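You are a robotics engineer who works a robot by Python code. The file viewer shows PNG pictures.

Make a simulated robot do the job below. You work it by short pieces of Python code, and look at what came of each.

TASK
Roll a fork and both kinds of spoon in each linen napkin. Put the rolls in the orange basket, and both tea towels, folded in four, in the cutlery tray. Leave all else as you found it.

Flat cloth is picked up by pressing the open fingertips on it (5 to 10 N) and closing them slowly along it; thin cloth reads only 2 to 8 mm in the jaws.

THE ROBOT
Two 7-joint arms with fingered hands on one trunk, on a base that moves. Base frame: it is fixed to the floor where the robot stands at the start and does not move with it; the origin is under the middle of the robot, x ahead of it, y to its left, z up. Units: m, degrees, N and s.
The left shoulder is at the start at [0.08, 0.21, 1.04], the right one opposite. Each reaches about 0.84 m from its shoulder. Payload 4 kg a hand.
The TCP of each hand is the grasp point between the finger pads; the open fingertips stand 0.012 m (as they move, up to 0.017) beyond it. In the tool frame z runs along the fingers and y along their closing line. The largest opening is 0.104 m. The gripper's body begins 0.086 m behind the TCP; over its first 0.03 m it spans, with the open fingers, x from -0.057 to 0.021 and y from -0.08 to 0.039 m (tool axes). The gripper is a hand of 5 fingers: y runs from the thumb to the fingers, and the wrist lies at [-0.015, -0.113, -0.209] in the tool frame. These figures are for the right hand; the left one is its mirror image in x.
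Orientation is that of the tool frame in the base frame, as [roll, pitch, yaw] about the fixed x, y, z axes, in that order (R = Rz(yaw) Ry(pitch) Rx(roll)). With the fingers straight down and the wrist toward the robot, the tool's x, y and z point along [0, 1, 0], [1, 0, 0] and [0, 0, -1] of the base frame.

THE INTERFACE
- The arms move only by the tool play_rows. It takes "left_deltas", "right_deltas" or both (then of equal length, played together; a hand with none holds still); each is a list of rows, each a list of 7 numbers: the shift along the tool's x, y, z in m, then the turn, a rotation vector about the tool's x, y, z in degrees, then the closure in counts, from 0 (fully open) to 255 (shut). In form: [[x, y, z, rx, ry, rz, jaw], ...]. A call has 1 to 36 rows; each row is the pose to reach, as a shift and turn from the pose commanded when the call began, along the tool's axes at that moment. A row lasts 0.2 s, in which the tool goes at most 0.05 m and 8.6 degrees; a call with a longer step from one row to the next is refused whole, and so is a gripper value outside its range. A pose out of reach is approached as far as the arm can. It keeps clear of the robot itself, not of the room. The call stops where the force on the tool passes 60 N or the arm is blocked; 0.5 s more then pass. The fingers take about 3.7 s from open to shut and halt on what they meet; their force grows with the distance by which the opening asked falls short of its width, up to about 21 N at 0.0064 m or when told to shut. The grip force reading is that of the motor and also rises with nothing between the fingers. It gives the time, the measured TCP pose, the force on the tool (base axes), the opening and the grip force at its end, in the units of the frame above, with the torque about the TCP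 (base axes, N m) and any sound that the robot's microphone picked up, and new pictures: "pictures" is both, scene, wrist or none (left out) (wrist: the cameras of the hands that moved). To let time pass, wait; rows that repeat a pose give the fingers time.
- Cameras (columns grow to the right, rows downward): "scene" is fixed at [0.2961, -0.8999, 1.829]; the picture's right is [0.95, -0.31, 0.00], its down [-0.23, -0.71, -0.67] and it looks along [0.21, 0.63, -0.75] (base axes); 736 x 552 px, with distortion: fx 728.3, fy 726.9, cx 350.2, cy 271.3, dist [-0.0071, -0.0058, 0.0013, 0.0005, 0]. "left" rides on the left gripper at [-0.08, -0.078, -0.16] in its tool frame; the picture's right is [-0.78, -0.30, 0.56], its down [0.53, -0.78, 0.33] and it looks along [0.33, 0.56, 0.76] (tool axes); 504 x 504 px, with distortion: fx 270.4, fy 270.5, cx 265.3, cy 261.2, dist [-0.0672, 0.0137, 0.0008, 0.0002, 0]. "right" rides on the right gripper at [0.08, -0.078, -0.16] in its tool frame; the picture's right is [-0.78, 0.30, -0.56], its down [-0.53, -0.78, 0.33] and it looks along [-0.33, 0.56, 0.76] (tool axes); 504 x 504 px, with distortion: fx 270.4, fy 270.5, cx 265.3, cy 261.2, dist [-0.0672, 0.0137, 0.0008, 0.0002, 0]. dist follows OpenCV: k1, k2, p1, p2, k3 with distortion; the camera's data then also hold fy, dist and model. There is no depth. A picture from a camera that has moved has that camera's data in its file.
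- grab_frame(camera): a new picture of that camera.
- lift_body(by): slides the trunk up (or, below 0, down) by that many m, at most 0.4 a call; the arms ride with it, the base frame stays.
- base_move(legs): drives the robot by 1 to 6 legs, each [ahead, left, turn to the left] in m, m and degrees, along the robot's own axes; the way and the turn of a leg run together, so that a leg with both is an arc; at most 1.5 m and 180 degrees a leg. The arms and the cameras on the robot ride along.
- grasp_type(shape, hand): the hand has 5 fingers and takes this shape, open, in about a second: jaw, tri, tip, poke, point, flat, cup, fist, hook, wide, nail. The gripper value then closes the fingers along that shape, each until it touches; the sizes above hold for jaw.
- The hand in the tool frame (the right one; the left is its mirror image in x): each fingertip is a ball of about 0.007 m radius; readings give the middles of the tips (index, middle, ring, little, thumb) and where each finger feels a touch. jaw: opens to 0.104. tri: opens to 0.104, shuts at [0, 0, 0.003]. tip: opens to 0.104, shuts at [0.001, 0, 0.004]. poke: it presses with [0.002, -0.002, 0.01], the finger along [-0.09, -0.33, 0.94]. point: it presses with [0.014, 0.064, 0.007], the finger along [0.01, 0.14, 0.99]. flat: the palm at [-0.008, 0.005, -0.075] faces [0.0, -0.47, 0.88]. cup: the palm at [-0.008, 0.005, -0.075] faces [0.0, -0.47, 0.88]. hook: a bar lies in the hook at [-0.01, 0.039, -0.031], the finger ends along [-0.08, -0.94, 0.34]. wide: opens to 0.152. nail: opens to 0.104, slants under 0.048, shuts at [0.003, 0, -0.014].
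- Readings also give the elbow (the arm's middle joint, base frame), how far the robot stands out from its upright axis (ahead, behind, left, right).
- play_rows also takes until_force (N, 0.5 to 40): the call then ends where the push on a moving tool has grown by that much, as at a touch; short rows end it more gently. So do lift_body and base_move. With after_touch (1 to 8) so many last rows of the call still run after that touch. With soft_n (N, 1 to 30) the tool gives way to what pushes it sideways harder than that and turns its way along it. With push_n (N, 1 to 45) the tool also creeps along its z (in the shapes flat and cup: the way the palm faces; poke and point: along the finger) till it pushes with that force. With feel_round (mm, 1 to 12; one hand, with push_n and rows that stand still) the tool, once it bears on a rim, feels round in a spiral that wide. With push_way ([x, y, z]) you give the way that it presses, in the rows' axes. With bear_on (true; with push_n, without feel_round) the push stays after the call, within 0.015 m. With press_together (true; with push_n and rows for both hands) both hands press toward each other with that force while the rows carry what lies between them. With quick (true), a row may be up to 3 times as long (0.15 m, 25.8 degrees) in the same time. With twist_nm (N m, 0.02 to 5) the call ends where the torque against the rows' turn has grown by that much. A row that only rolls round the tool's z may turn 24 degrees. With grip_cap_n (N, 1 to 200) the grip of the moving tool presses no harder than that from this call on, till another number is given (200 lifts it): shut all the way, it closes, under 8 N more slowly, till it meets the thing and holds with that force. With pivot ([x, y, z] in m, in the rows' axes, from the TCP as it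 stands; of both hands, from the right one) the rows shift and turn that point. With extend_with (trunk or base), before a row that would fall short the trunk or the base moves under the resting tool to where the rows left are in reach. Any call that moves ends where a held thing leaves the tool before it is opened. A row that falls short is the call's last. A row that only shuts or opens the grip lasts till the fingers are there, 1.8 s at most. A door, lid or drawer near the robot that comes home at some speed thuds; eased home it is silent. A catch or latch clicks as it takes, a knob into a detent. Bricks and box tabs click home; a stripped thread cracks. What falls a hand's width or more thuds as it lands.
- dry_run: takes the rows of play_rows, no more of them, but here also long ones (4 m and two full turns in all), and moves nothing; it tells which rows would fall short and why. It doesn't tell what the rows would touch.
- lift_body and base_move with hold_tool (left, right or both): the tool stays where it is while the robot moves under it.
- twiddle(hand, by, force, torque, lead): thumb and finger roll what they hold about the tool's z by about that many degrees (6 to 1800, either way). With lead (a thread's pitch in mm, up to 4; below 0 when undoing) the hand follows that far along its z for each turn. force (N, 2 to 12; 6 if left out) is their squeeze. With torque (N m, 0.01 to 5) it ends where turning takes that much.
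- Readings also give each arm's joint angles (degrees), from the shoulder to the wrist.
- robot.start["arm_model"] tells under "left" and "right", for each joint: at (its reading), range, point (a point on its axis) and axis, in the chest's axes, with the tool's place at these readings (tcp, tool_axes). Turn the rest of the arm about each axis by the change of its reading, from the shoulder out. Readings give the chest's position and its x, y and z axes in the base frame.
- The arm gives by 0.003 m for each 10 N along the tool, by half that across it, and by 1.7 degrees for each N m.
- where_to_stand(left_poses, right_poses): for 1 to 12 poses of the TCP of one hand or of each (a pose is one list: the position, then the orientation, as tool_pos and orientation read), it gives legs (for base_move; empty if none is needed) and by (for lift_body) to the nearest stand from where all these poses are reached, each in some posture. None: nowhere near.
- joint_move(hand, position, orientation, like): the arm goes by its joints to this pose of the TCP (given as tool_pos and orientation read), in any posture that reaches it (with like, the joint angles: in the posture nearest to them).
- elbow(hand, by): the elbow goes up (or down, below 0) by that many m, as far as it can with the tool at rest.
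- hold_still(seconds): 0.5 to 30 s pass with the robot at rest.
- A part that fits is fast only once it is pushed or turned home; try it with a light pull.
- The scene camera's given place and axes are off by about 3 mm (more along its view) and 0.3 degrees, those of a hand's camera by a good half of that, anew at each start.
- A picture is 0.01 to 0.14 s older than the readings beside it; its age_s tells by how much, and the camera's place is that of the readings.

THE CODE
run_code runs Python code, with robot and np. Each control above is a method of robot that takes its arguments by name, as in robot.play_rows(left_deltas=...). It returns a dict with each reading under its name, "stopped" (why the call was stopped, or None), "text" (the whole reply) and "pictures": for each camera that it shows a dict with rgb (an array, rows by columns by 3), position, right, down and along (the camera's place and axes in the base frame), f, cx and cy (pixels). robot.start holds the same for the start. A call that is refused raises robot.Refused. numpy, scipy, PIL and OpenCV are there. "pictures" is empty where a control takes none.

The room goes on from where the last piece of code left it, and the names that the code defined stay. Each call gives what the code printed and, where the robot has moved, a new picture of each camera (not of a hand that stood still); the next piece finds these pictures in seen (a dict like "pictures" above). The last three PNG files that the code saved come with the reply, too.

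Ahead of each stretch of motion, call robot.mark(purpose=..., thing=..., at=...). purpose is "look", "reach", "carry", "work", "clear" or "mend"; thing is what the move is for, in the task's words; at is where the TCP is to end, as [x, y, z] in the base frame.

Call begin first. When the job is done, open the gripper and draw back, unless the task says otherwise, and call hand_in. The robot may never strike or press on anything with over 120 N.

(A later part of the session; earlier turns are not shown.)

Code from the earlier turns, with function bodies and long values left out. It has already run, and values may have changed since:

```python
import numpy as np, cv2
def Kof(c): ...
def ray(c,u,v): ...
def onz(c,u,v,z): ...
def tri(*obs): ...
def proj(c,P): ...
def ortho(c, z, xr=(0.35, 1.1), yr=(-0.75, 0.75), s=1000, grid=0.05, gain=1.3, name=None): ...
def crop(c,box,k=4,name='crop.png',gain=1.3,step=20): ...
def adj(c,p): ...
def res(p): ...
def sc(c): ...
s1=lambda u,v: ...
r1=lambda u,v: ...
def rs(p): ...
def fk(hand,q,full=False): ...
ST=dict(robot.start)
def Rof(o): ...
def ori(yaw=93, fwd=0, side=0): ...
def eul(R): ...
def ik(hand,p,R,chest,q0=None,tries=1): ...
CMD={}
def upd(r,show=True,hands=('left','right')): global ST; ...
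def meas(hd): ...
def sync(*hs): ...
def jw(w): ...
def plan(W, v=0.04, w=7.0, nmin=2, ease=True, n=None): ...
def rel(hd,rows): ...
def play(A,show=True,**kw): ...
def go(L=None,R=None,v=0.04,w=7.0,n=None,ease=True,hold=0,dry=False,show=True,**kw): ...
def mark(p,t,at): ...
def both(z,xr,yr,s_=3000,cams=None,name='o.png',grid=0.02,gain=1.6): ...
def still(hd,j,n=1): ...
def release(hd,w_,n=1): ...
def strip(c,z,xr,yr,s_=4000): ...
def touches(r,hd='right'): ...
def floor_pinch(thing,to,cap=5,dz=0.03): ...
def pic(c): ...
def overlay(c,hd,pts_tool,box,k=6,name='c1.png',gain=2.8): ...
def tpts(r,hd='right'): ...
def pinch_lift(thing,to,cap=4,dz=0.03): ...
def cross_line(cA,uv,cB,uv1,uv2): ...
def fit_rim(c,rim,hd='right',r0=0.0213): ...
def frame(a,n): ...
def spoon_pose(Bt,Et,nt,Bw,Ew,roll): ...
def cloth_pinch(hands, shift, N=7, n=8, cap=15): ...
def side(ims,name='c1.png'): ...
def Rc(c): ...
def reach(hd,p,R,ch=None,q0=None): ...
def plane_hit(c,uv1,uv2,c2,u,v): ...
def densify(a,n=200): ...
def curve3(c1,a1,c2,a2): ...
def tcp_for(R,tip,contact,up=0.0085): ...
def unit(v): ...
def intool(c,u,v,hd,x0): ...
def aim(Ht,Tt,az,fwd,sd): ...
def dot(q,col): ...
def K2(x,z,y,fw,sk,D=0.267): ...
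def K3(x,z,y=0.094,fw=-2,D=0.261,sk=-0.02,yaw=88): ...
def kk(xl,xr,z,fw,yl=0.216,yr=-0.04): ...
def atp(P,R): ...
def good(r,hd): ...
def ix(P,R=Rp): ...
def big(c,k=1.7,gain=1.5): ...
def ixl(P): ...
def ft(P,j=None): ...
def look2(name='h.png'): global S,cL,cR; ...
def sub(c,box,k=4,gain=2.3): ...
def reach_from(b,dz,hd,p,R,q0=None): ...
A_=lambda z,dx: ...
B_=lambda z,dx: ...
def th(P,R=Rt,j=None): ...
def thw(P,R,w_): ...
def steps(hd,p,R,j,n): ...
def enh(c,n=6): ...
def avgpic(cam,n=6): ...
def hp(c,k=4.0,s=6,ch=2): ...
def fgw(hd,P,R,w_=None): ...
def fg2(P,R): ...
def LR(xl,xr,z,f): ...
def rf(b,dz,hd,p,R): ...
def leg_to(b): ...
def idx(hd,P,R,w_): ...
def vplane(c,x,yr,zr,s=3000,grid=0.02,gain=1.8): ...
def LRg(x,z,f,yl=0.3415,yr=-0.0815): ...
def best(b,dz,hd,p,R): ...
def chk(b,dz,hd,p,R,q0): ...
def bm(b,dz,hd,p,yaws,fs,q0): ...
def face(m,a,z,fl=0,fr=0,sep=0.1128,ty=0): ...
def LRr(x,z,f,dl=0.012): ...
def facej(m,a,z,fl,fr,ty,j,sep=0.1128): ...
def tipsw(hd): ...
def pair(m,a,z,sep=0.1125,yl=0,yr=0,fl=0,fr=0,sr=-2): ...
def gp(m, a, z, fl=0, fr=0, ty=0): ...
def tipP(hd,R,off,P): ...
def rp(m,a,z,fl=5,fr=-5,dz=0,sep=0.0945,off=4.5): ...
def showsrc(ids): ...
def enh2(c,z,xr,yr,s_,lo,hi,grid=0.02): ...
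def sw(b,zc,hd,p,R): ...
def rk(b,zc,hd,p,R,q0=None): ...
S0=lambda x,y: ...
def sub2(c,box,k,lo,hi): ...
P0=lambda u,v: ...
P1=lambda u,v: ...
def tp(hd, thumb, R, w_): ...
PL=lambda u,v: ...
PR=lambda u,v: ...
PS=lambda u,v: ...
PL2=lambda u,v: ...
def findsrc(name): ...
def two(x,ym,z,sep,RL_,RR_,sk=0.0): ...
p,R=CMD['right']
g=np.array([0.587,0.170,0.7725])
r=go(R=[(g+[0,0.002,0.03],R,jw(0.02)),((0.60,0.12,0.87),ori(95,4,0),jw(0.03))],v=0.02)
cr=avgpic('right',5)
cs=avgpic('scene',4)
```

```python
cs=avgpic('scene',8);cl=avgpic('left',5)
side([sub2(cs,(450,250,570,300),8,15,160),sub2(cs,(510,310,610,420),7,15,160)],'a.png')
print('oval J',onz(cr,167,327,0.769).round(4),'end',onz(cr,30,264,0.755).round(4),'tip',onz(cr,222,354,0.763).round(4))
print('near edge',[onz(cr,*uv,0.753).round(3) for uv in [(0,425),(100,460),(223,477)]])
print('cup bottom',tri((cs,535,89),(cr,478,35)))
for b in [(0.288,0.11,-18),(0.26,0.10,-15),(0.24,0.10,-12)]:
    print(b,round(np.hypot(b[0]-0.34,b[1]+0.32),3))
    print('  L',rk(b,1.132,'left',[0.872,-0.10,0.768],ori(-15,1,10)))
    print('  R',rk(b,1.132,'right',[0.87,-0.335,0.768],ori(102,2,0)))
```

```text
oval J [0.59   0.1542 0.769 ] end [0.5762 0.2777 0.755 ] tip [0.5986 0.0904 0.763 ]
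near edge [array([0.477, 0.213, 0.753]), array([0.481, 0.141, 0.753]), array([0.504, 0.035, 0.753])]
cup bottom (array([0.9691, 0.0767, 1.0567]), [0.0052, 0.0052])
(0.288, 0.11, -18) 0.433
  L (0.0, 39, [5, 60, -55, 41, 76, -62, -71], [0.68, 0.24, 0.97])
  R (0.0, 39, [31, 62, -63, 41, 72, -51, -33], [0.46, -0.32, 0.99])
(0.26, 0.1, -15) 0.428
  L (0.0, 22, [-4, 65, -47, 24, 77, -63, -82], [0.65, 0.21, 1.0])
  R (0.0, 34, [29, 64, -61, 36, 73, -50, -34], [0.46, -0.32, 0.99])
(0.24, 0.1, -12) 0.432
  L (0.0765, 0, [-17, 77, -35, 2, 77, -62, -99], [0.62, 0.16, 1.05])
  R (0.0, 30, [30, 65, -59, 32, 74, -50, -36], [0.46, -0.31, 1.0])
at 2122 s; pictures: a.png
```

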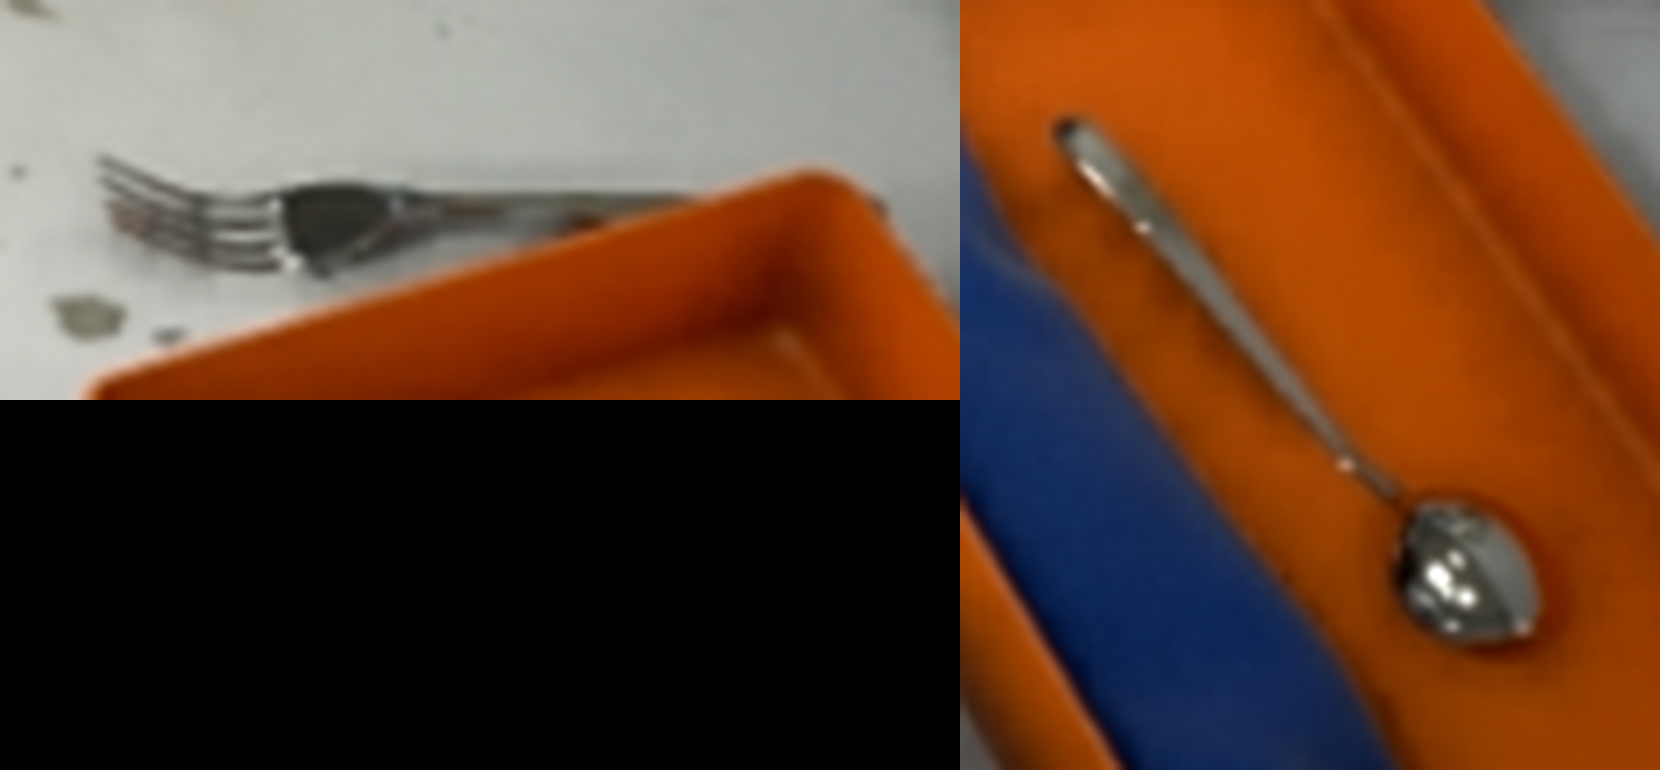

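```python
for nm,uv,z in [('tips',(463,273.5),0.765),('junc',(500,275.5),0.765),('end',(560.5,276.5),0.752),('rs end',(525,327),0.757),('rs junc',(573,381),0.758),('rs bowl',(583,392),0.762)]:print(nm,onz(cs,*uv,z).round(4))
BS=(0.288,0.11,-18)
def pre(b,P,yaw):
    # pose to take now so that after driving to stand b the TCP is at P with that yaw
    x,y,h=ST['robot x, y, heading'];a=np.radians(h-b[2]);d=np.array(P[:2])-b[:2]
    return np.array([x+d[0]*np.cos(a)-d[1]*np.sin(a),y+d[0]*np.sin(a)+d[1]*np.cos(a),P[2]]),yaw+h-b[2]
sync()
pl,yl=pre(BS,[0.835,-0.075,0.86],-8);pr,yr=pre(BS,[0.85,-0.335,0.875],100);print(pl,yl,pr,yr)
Lw=[((0.69,0.24,0.875),ori(45,5,2),jw(0.03)),(pl,ori(yl,6,10),jw(0.022))]
Rw=[((0.66,-0.04,0.88),ori(104,4,0),jw(0.03)),(pr,ori(yr,4,0),jw(0.022))]
d=go(L=Lw,R=Rw,v=0.035,dry=True)
if 'every row is in reach' in d['text']:
    mark('reach','fork and round spoon',[0.85,-0.335,0.875])
    r=go(L=Lw,R=Rw,v=0.035,show=False)
    r=robot.base_move(legs=[leg_to(BS)]);upd(r,True);sync();print(r['robot x, y, heading'])
    cl=avgpic('left',5);cr=avgpic('right',5);cs=avgpic('scene',3)
    side([big(cl,1.8,1.8),big(cr,1.8,1.8)],'a.png')
```

```text
tips [ 0.7932 -0.0775  0.765 ]
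junc [ 0.8592 -0.1046  0.765 ]
end [ 0.9777 -0.1343  0.752 ]
rs end [ 0.8516 -0.2276  0.757 ]
rs junc [ 0.876  -0.3597  0.758 ]
rs bowl [ 0.8789 -0.3866  0.762 ]
[0.65259201 0.05864085 0.86      ] 9.4 [ 0.74465622 -0.18497602  0.875     ] 117.4
13 rows; every row is in reach
left fingertips at the last pose, as now bent (base frame): [[0.648, 0.032, 0.857], [0.665, 0.035, 0.86], [0.664, 0.074, 0.918], [0.675, 0.077, 0.926], [0.648, 0.084, 0.854]]
right fingertips at the last pose, as now bent (base frame): [[0.759, -0.167, 0.872], [0.767, -0.182, 0.871], [0.745, -0.212, 0.928], [0.75, -0.224, 0.935], [0.723, -0.195, 0.869]]
t 2128.3 stopped: None
  left [0.8273, -0.0755, 0.8602] [174.2, -9.8, -7.5] F [-0.7, 0.3, 0.0] w 0.0209 gf 0.0 q [21.9, 62.2, -65.4, 72.4, 76.7, -63.6, -45.4] el [0.687, 0.319, 0.984]
  right [0.8414, -0.335, 0.8742] [176.1, 0.0, 99.5] F [-0.8, 1.0, -0.8] w 0.0235 gf 0.0 q [43.8, 79.6, -84.9, 61.7, 87.3, -49.3, -13.7] el [0.415, -0.384, 1.075]
  > stops so far: 1, the hardest at 63 N
[0.2843, 0.1075, -18.1]
at 2128 s; pictures: scene, right, left, a.png
```

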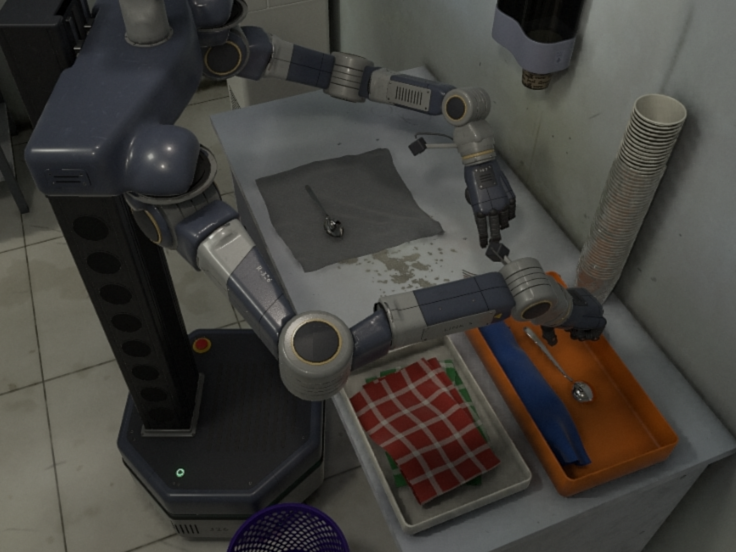

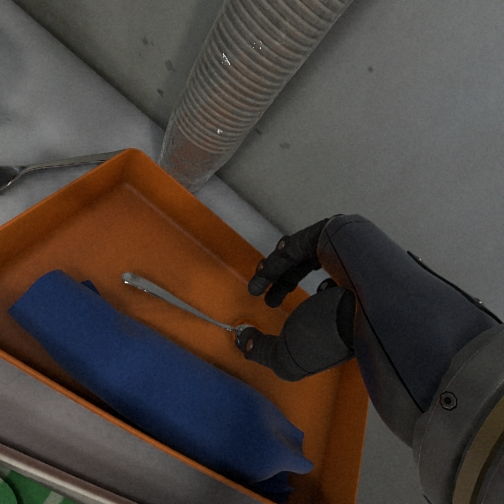

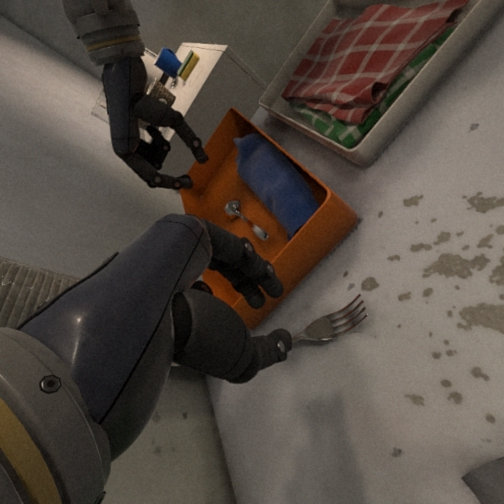

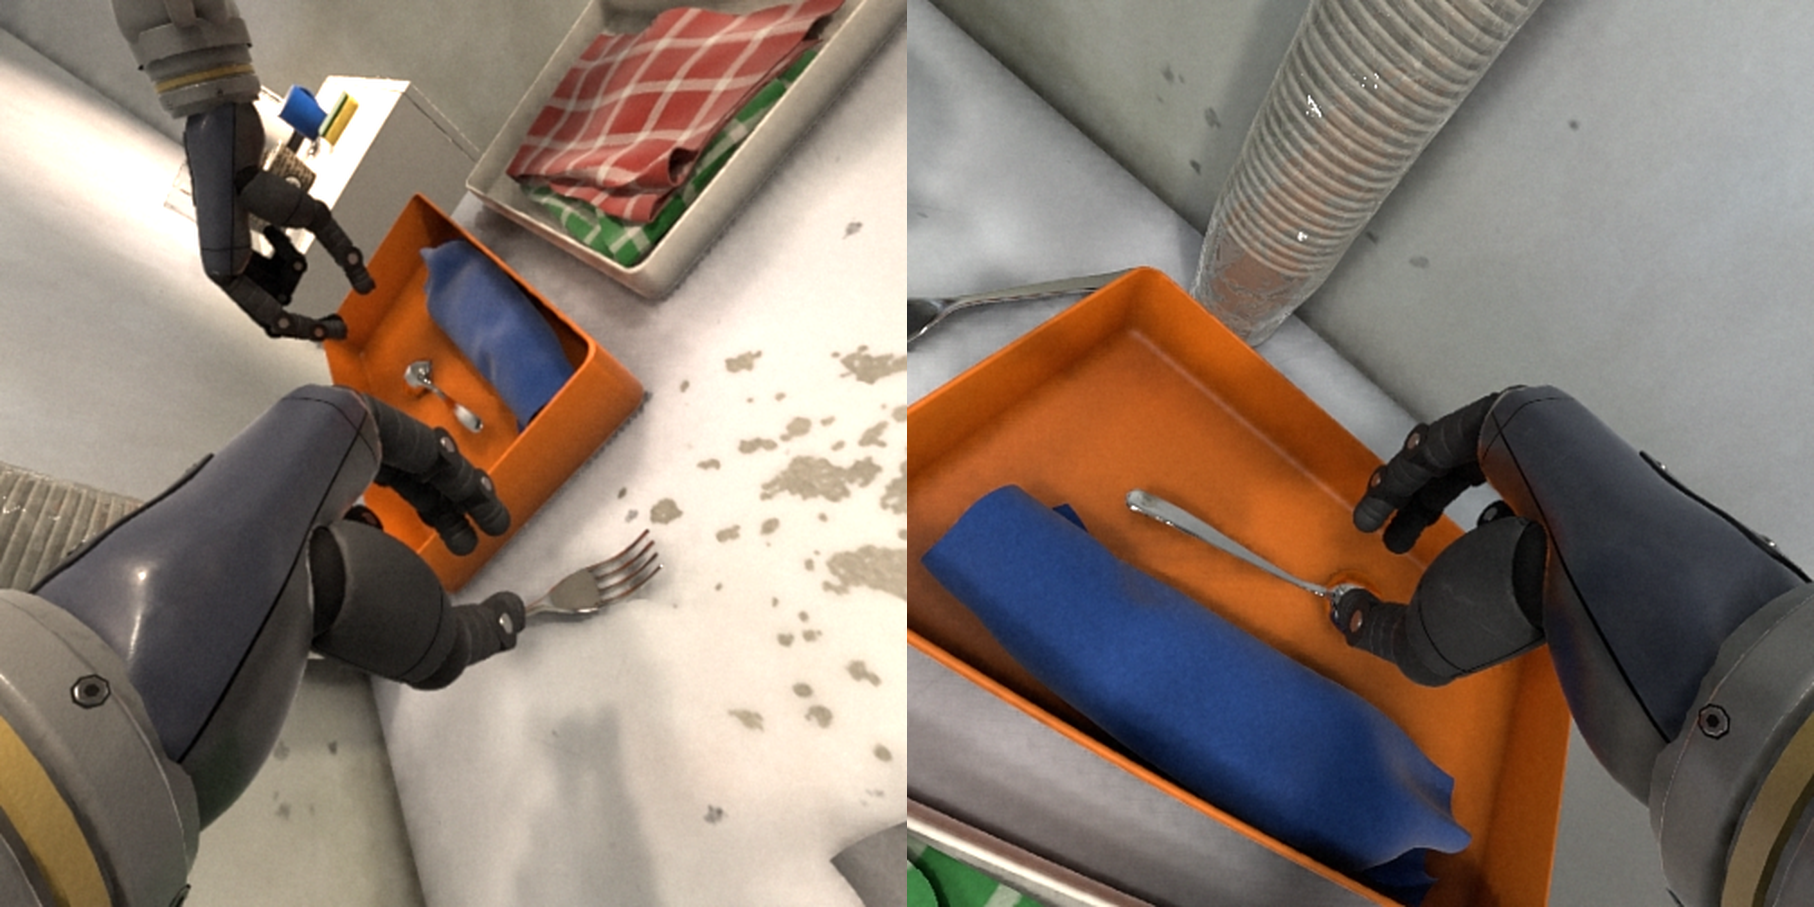

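```python
cl=avgpic('left',8);cr=avgpic('right',8)
side([sub2(cr,(110,255,270,355),6,15,150),sub2(cr,(0,140,140,200),5,15,150)],'a.png');sub2(cl,(270,280,390,370),8,20,140).save('b.png')
print('rs end',tri((cr,124,277),(cs,525,327)),tri((cr,124,277),(cl,266,238)))
print('rs junc',tri((cr,233,330),(cs,573,381)))
```

```text
rs end (array([ 0.8378, -0.2431,  0.7818]), [0.001, 0.001]) (array([ 0.8445, -0.2413,  0.7703]), [0.003, 0.003])
rs junc (array([ 0.872 , -0.3629,  0.7642]), [0.0006, 0.0006])
at 2128 s; pictures: a.png, b.png
```

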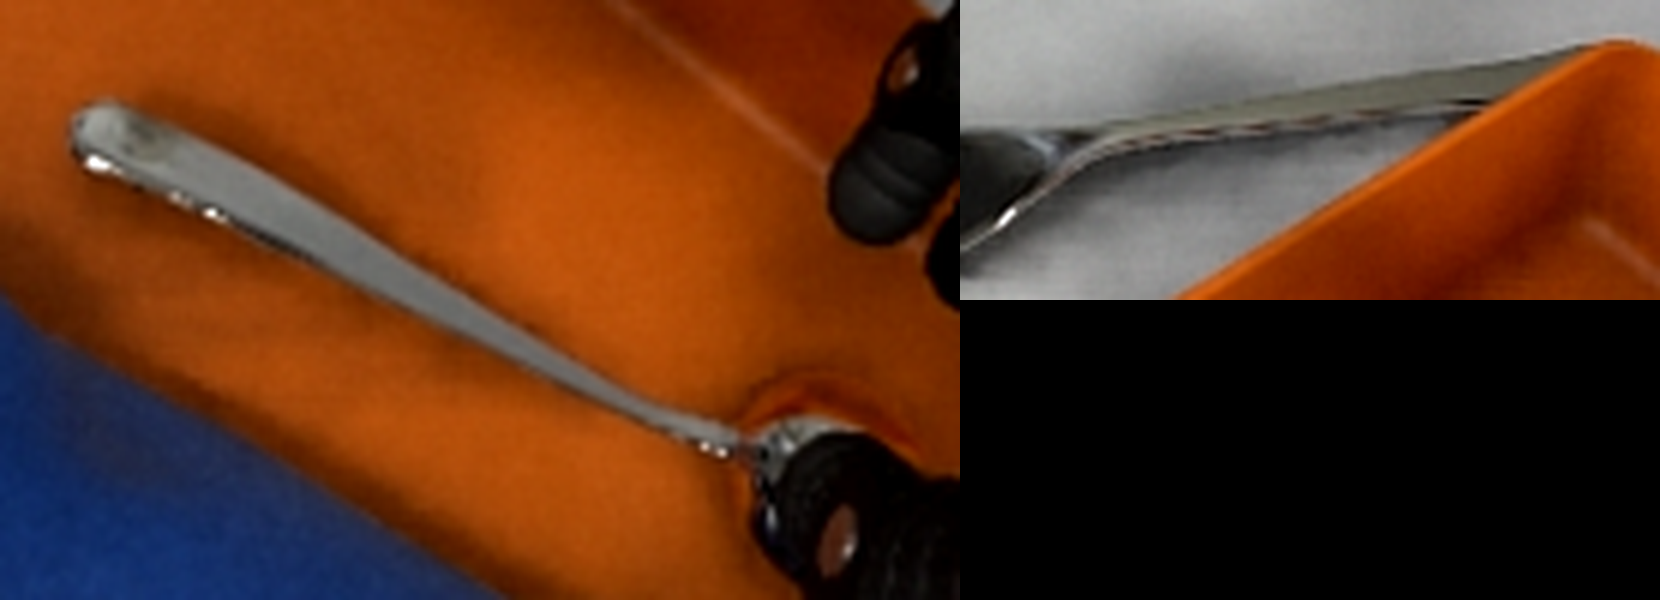

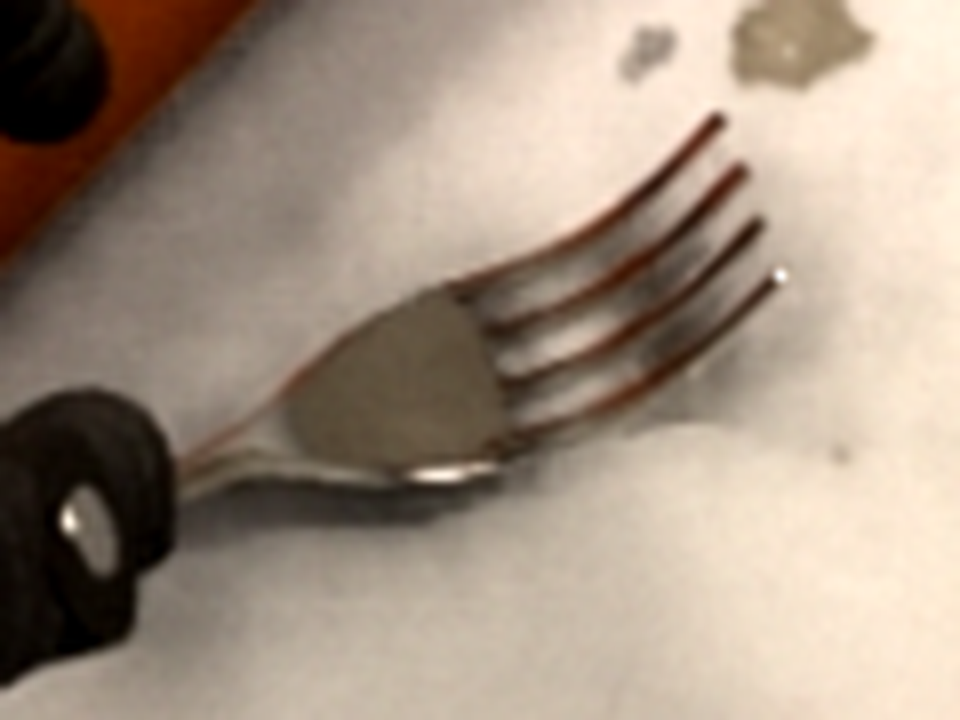

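```python
print('fork junc',tri((cr,25,168),(cl,299.4,336.9)))
Jf=tri((cr,25,168),(cl,299.4,336.9))[0]
print('handle',onz(cr,100,157.5,0.756).round(4),onz(cr,50,165,0.762).round(4))
clA,crA=cl,cr
gl=np.array([0.876,-0.1085,0.7935]);gr=np.array([0.8615,-0.318,0.795])
RLg=ori(-14,6,3);RRg=ori(103,2,0)
d=go(L=[(gl,RLg,jw(0.016))],R=[(gr,RRg,jw(0.016))],v=0.02,dry=True)
if 'every row is in reach' in d['text']:
    mark('reach','fork and round spoon',gr)
    r=go(L=[(gl,RLg,jw(0.016))],R=[(gr,RRg,jw(0.016))],v=0.015,hold=1)
    cl=avgpic('left',6);cr=avgpic('right',6);cs=avgpic('scene',3)
    side([sub2(cl,(200,230,420,410),4,12,140),sub2(cr,(130,220,350,400),4,12,140)],'a.png')
```

```text
fork junc (array([ 0.8721, -0.1027,  0.758 ]), [0.0031, 0.0031])
handle [ 0.9366 -0.1276  0.756 ] [ 0.8859 -0.1141  0.762 ]
7 rows; every row is in reach
left fingertips at the last pose, as now bent (base frame): [[0.863, -0.124, 0.791], [0.881, -0.129, 0.792], [0.901, -0.1, 0.849], [0.911, -0.102, 0.856], [0.881, -0.091, 0.788]]
right fingertips at the last pose, as now bent (base frame): [[0.877, -0.306, 0.791], [0.881, -0.323, 0.791], [0.859, -0.345, 0.849], [0.86, -0.357, 0.856], [0.843, -0.323, 0.792]]
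t 2130.3 stopped: None
  left [0.8763, -0.1087, 0.7933] [173.8, -3.1, -13.8] F [-0.7, -1.4, 1.5] w 0.0176 gf 0.0 q [3.7, 66.4, -56.8, 31.8, 90.4, -66.2, -74.4] el [0.693, 0.232, 1.002]
  right [0.8619, -0.3181, 0.7944] [177.8, -0.1, 103.2] F [-1.3, -0.4, -0.7] w 0.0172 gf 0.1 q [35.8, 72.1, -85.5, 49.6, 88.8, -44.9, -24.5] el [0.446, -0.357, 1.038]
  > left joints allow a turn about the tool's z of: [10.0, -160.0]
  > right joints allow a turn about the tool's z of: [120.0, -30.0]
  > stops so far: 1, the hardest at 63 N
at 2130 s; pictures: scene, right, left, a.png
```

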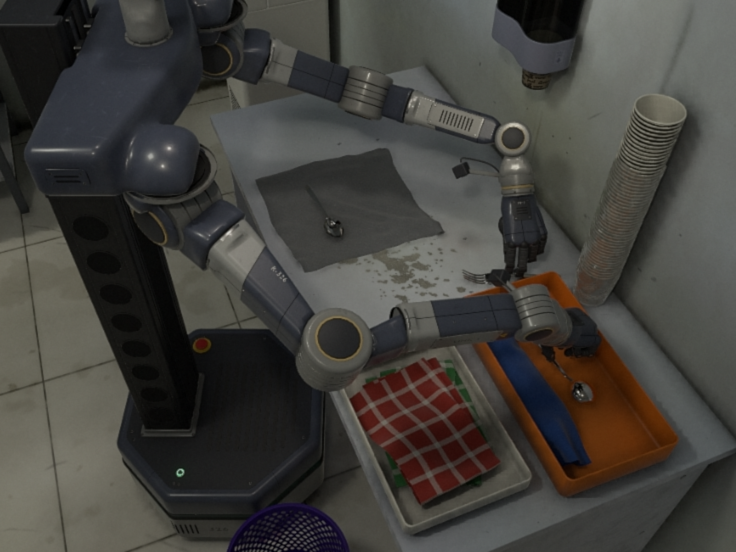

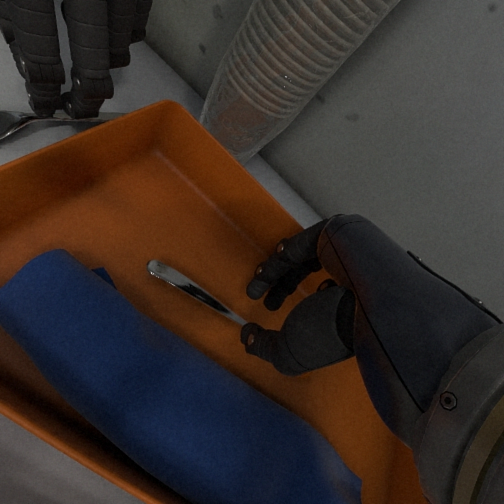

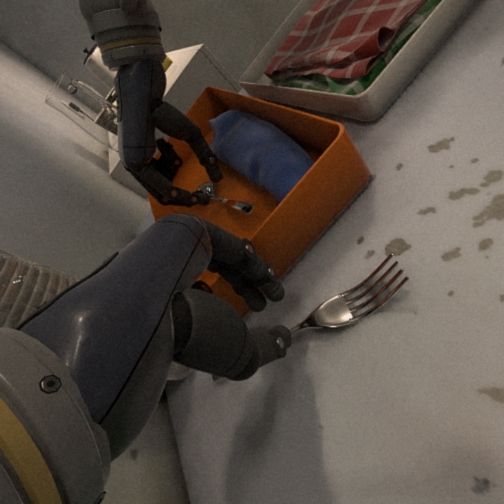

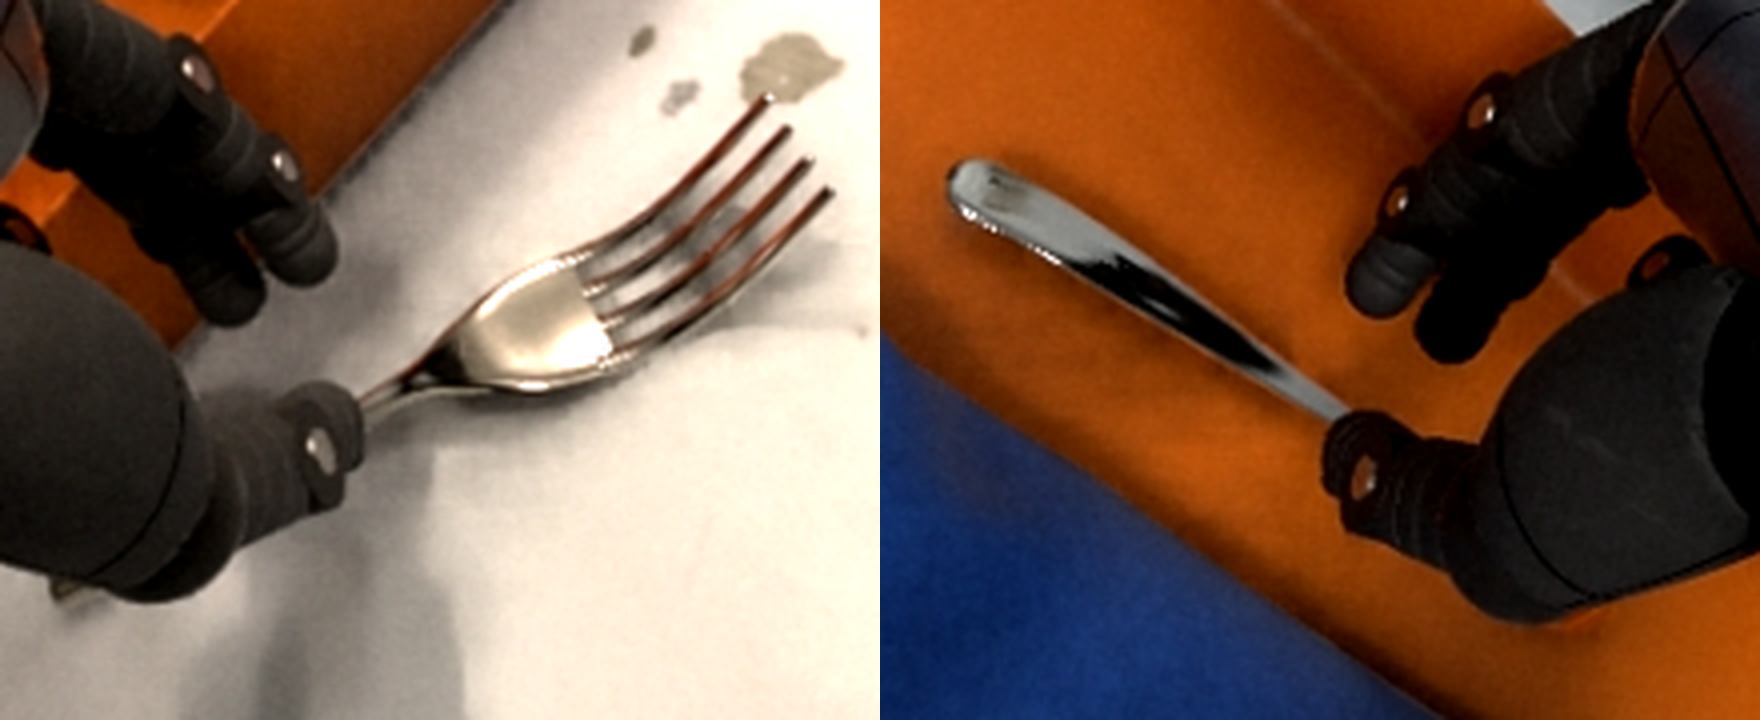

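```python
print('tine4',tri((clA,367.6,314.4),(cl,407,278)),'tine1',tri((clA,360,294.8),(cl,392,254.5)))
print('neck',tri((clA,299.4,336.9),(cl,301,327)))
print('end',onz(cl,214,378,0.752).round(4))
def line_hit(c,uv,c2,uva,uvb):
    # point on ray (c,uv) that lies in the plane of the line uva-uvb seen by c2
    o,d=ray(c,*uv);o2,a=ray(c2,*uva);_,b=ray(c2,*uvb);n=np.cross(a,b)
    return o+d*((o2-o)@n)/(d@n)
print('rs end',tri((crA,122.5,275.8),(cr,147.5,265)))
for uv in [(200,293.5),(225,309.5),(245,322.5)]:
    print(uv,line_hit(cr,uv,crA,(110+330/6,255+245/6),(110+640/6,255+410/6)).round(4),line_hit(cr,uv,cs,(545,350),(566,375)).round(4))
for uv in [(291,332),(296,329.5)]:print(line_hit(cl,uv,crA,(25,168),(100,157.5)).round(4))
side([sub2(cr,(0,90,140,170),6,8,100),sub2(cs,(530,335,600,410),7,15,160)],'a.png')
```

```text
tine4 (array([ 0.797 , -0.0705,  0.7684]), [0.0003, 0.0003]) tine1 (array([ 0.7916, -0.0886,  0.7697]), [0.0001, 0.0001])
neck (array([ 0.8772, -0.1049,  0.7557]), [0.0004, 0.0004])
end [ 0.9819 -0.1322  0.752 ]
rs end (array([ 0.8395, -0.2404,  0.7748]), [0.0001, 0.0001])
(200, 293.5) [ 0.8422 -0.2778  0.7908] [ 0.8514 -0.2799  0.7725]
(225, 309.5) [ 0.8459 -0.2976  0.7909] [ 0.8581 -0.3032  0.7676]
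(245, 322.5) [ 0.8506 -0.3157  0.7878] [ 0.863  -0.3235  0.7648]
[ 0.887  -0.1086  0.7554]
[ 0.8821 -0.1069  0.7556]
at 2130 s; pictures: a.png
```

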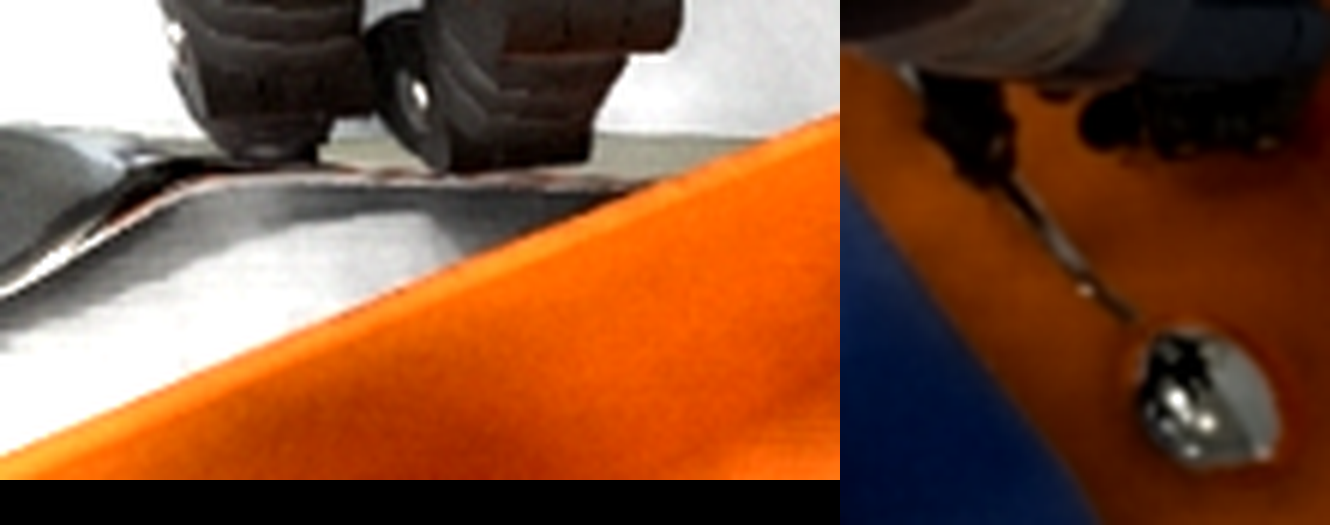

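```python
RLg=ori(-15,2,0);RRg=ori(104,1,5)
gl=np.array([0.886,-0.1075,0.7635]);gr=np.array([0.8630,-0.3245,0.7668])
Lw=[(gl+[-0.001,0.001,0.013],ori(-15,3,1),jw(0.014)),(gl,RLg,jw(0.014))];Rw=[(gr+[0,0,0.013],RRg,jw(0.014)),(gr,RRg,jw(0.014))]
d=go(L=Lw,R=Rw,v=0.01,dry=True)
if 'every row is in reach' in d['text']:
    mark('reach','fork and round spoon',gl)
    r=go(L=Lw,R=Rw,v=0.008,until_force=7)
    print(tipsw('left'),tipsw('right'))
    cl=avgpic('left',6);cr=avgpic('right',6)
    side([sub2(cl,(200,230,420,410),4,12,140),sub2(cr,(130,220,350,400),4,8,110)],'a.png')
```

```text
6 rows; every row is in reach
left fingertips at the last pose, as now bent (base frame): [[0.874, -0.12, 0.76], [0.891, -0.126, 0.76], [0.913, -0.105, 0.819], [0.923, -0.107, 0.825], [0.89, -0.091, 0.76]]
right fingertips at the last pose, as now bent (base frame): [[0.876, -0.312, 0.764], [0.88, -0.33, 0.762], [0.863, -0.356, 0.82], [0.865, -0.368, 0.825], [0.848, -0.328, 0.763]]
t 2132.5 stopped: None
  left [0.8875, -0.1084, 0.7628] [178.1, 0.2, -14.8] F [-0.2, 0.7, 2.4] w 0.0143 gf 0.0 q [-8.6, 72.9, -53.7, 4.8, 93.0, -68.9, -86.6] el [0.687, 0.17, 1.032]
  right [0.8635, -0.3244, 0.7667] [178.9, -4.7, 104.2] F [-0.9, 0.8, -0.2] w 0.0156 gf 0.1 q [31.3, 69.1, -80.0, 37.8, 95.3, -48.5, -36.4] el [0.461, -0.34, 1.022]
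  > left_touch: [-, -, -, -, [-0.004, -0.0185, 0.012]]
  > right_touch: [-, [-0.0129, 0.0117, 0.012], -, -, -]
  > left joints allow a turn about the tool's z of: [0.0, -140.0]
  > right joints allow a turn about the tool's z of: [110.0, -20.0]
  > stops so far: 1, the hardest at 63 N
[[0.8746, -0.1193, 0.7605], [0.892, -0.124, 0.7588], [0.8905, -0.0939, 0.7593]] [[0.8743, -0.3126, 0.7636], [0.8796, -0.3292, 0.7625], [0.8487, -0.3273, 0.7636]]
at 2132 s; pictures: scene, right, left, a.png
```

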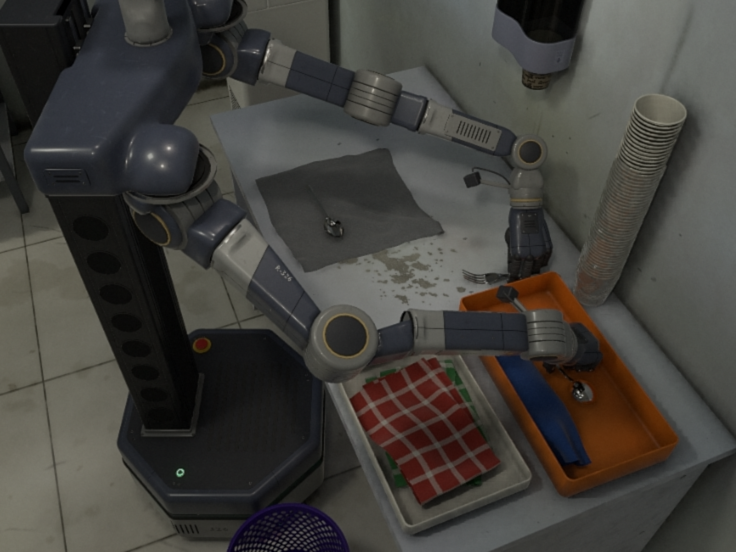

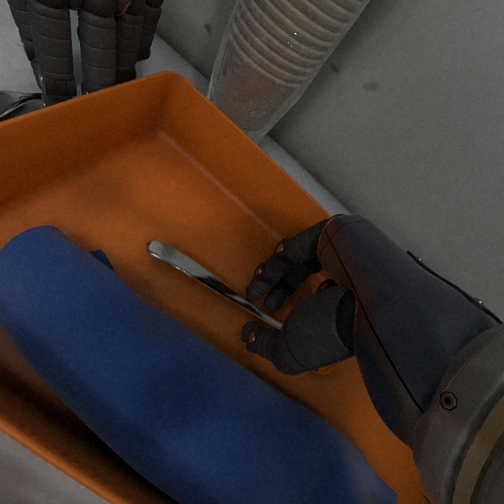

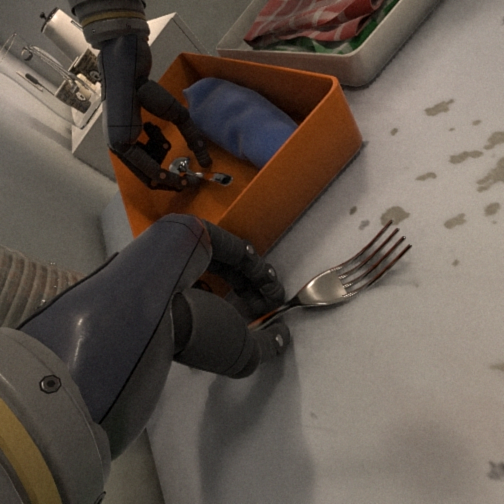

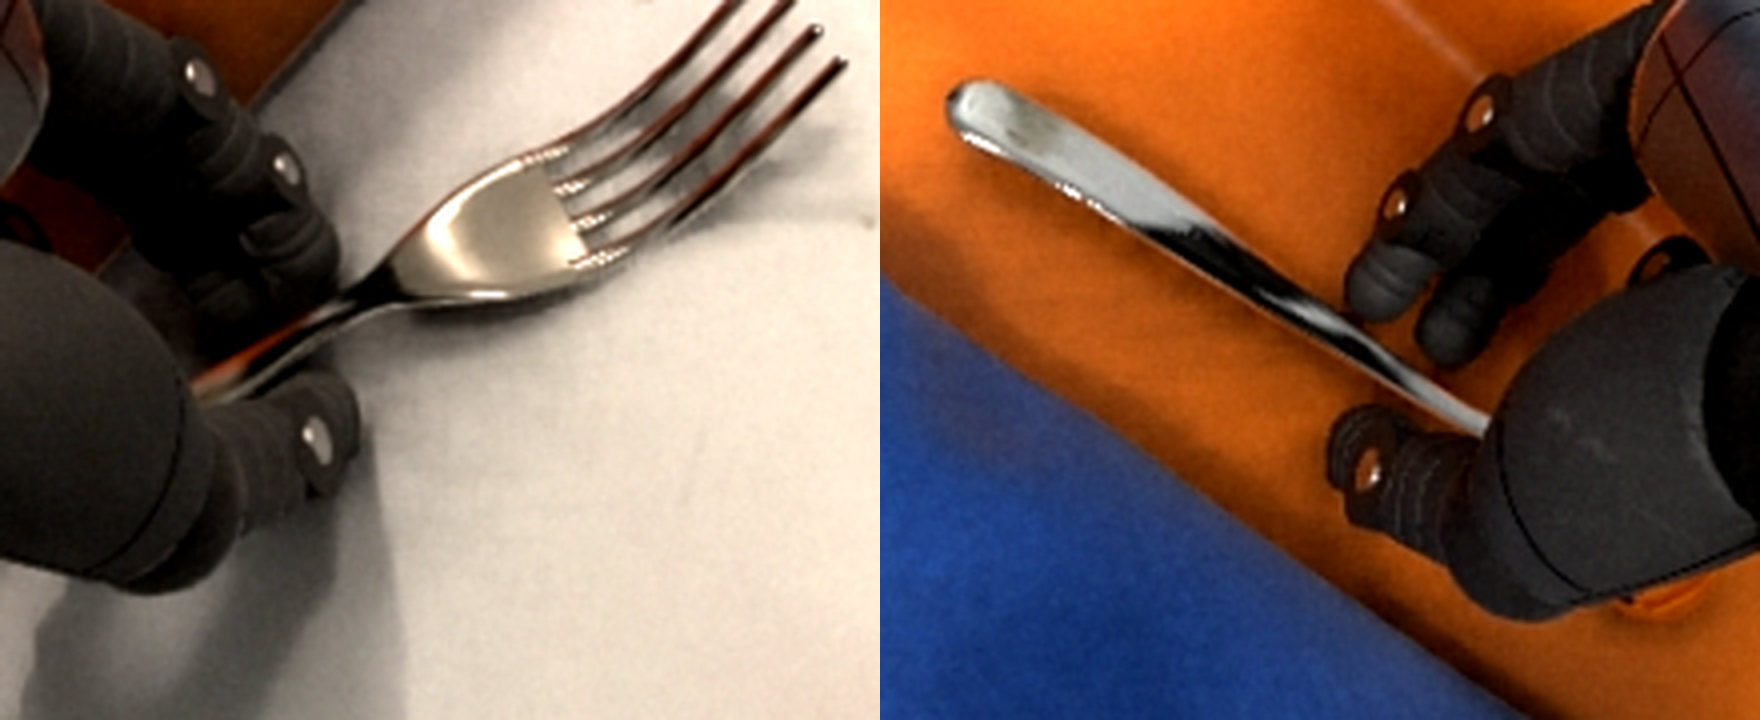

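```python
pL,RL=CMD['left'];pR,RR=CMD['right']
js=(236,250,255,255,255)
r=play({'left':[(pL+[0,0,-0.0005],RL,j) for j in js],'right':[(pR,RR,j) for j in js]},grip_cap_n=7)
print(r['left_fingertips'],r['right_fingertips'])
if touches(r,'left')>=3 and touches(r,'right')>=3:
    mark('carry','fork and round spoon',[0.587,0.165,0.78])
    pL,RL=CMD['left'];pR,RR=CMD['right']
    r=play({'left':[(pL+[-0.0008*i,0.0004*i,0.004*i],RL,255) for i in range(1,7)],'right':[(pR+[0,0,0.004*i],RR,255) for i in range(1,7)]})
cl=avgpic('left',6);cr=avgpic('right',6)
side([sub2(cl,(200,200,420,410),4,12,140),sub2(cr,(130,200,350,410),4,8,110)],'a.png')
```

```text
t 2134.9 stopped: stopped in row 5 (right hand): the held thing left the tool; the commanded pose is now the measured one
  left [0.8876, -0.1084, 0.7624] [178.2, 0.2, -14.8] F [-0.5, 0.8, 1.6] w 0.0095 gf 6.9 q [-8.6, 72.9, -53.8, 4.8, 93.0, -68.9, -86.6] el [0.687, 0.17, 1.032]
  right [0.8634, -0.3252, 0.767] [179.0, -4.7, 104.2] F [-1.2, 0.8, -0.7] w 0.0 gf 6.6 q [31.3, 69.2, -79.9, 37.6, 95.3, -48.7, -36.5] el [0.461, -0.34, 1.022]
  > left_mean force: [-0.7, 0.85, 1.54]
  > left_touch: [[-0.0087, 0.005, 0.0031], [0.0092, 0.004, 0.0037], -, -, [-0.0004, -0.0033, 0.0033]]
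  > right_mean force: [-0.87, 0.81, -1.0]
  > left joints allow a turn about the tool's z of: [0.0, -140.0]
  > right joints allow a turn about the tool's z of: [110.0, -20.0]
  > stops so far: 1, the hardest at 63 N
  > stopped in row 5 (right hand): the held thing left the tool; the commanded pose is now the measured one
[[-0.0089, 0.0101, 0.0026], [0.0096, 0.009, 0.0023], [0.0252, -0.004, -0.0653], [0.0374, -0.006, -0.0701], [-0.0013, -0.0095, 0.0021]] [[0.0087, 0.0053, 0.0037], [-0.0083, 0.0067, 0.0041], [-0.0253, -0.0067, -0.0564], [-0.0372, -0.0082, -0.0615], [0.0003, -0.0037, 0.0036]]
at 2135 s; pictures: scene, right, left, a.png
```

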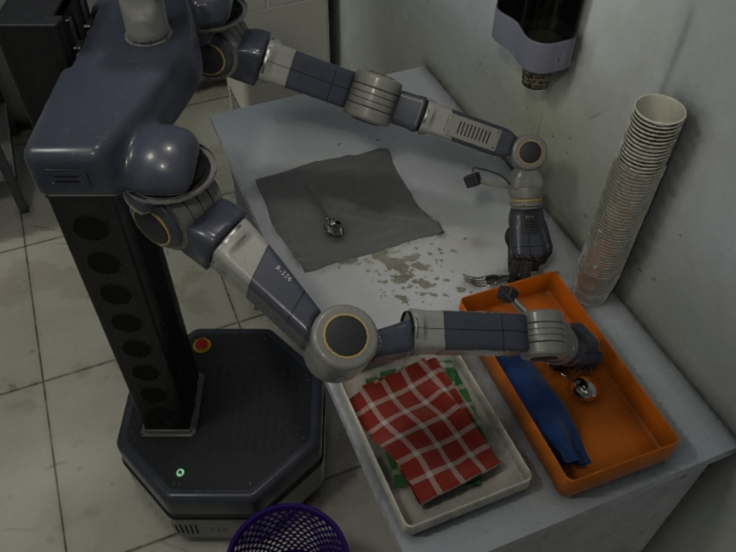

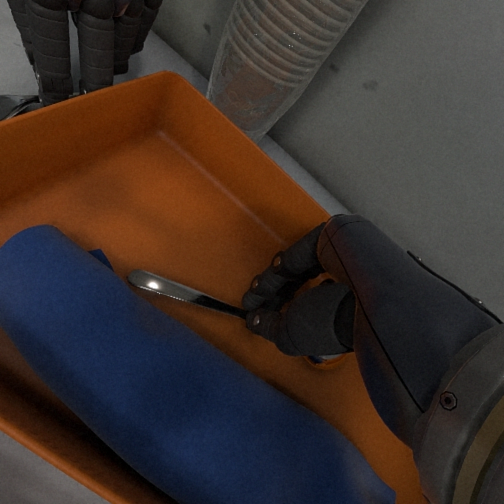

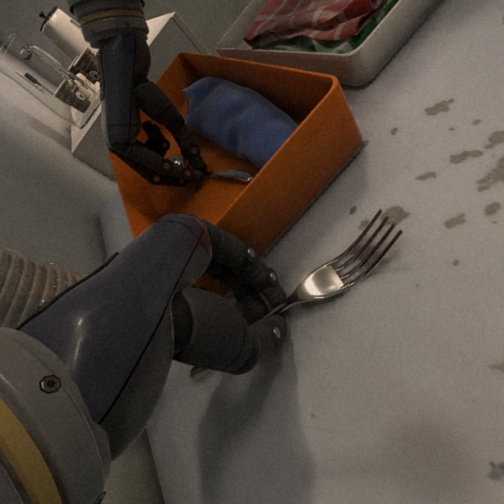

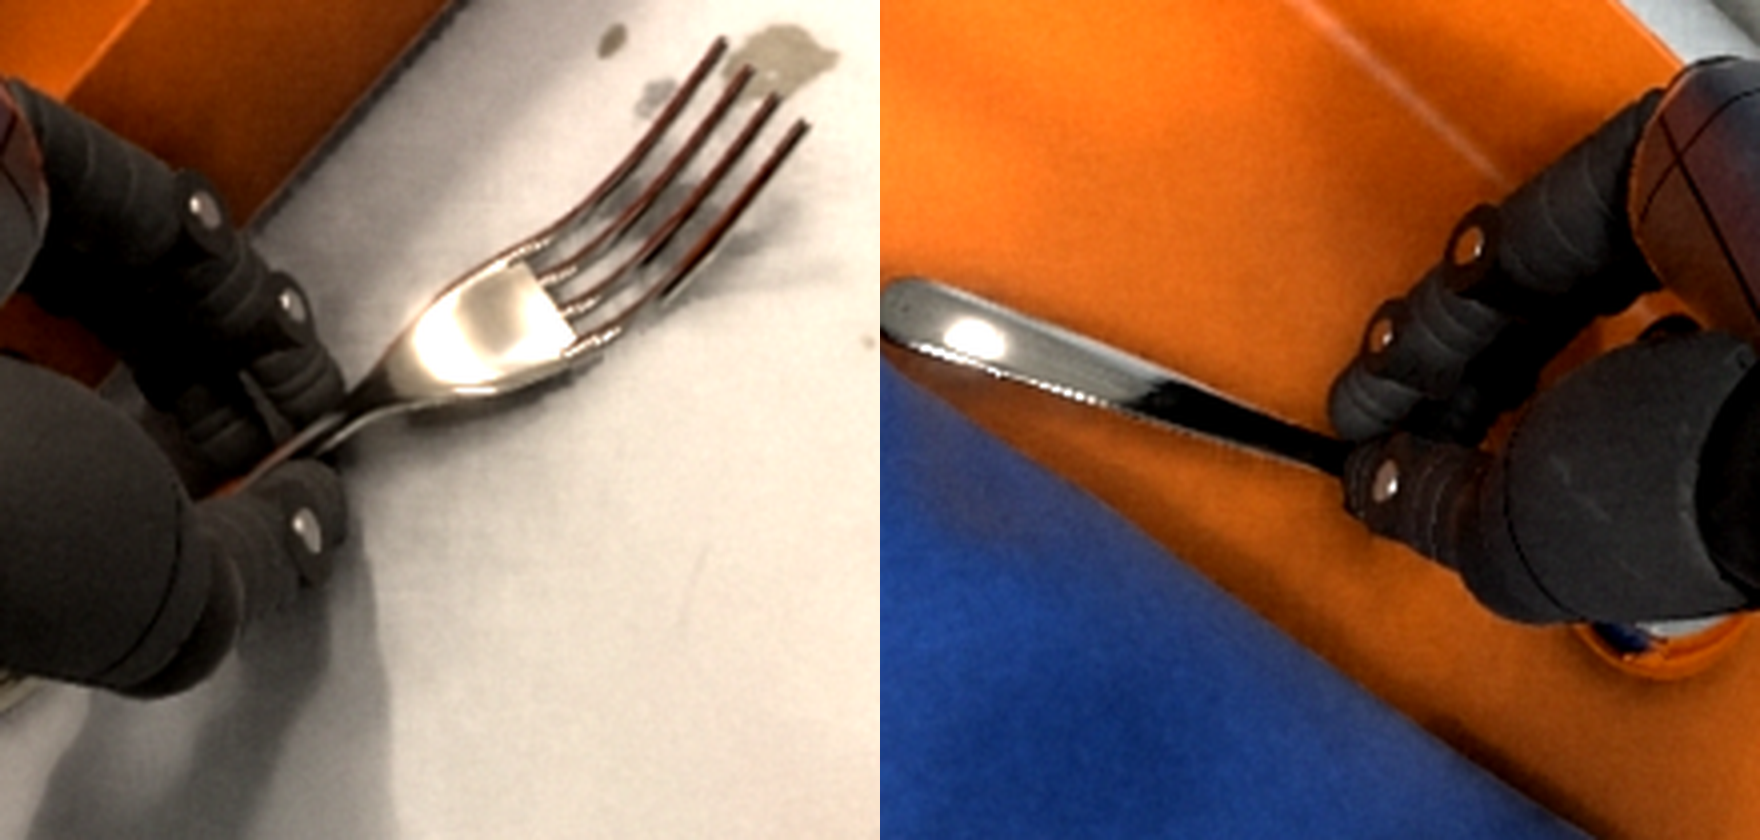

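```python
sync('right');pR,RR=CMD['right']
mark('mend','round spoon',pR+[-0.008,0.02,0.002])
r=play({'right':[(pR+[0,0,0.001],RR,jw(0.02))]},show=False,grip_cap_n=7)
cr=avgpic('right',6);cs=avgpic('scene',5);cl=avgpic('left',6)
side([sub2(cr,(110,230,350,390),4,8,110),sub2(cs,(540,350,610,410),8,15,160),sub2(cl,(160,145,260,205),7,8,110)],'a.png')
```

```text
at 2136 s; pictures: scene, right
```

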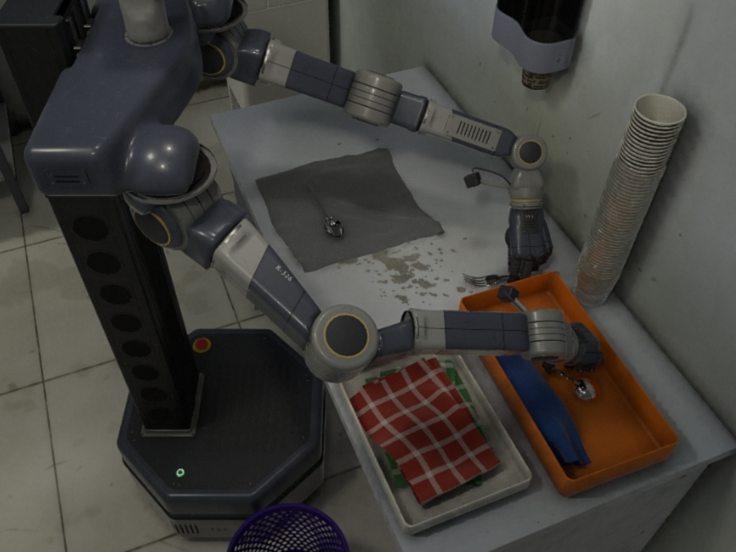

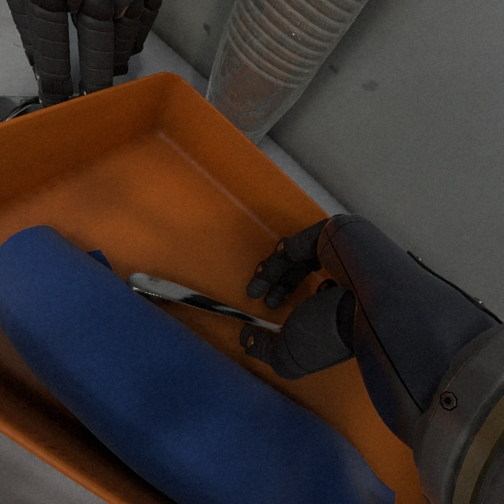

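```python
side([sub2(cr,(110,230,350,390),3,8,110),sub2(cs,(540,350,610,410),6,15,160),sub2(cl,(160,145,260,205),6,8,110)],'b.png')
print(tri((cr,128,280),(cl,253,177)))
```

```text
(array([ 0.8256, -0.2453,  0.7522]), [0.0014, 0.0014])
at 2136 s; pictures: b.png
```

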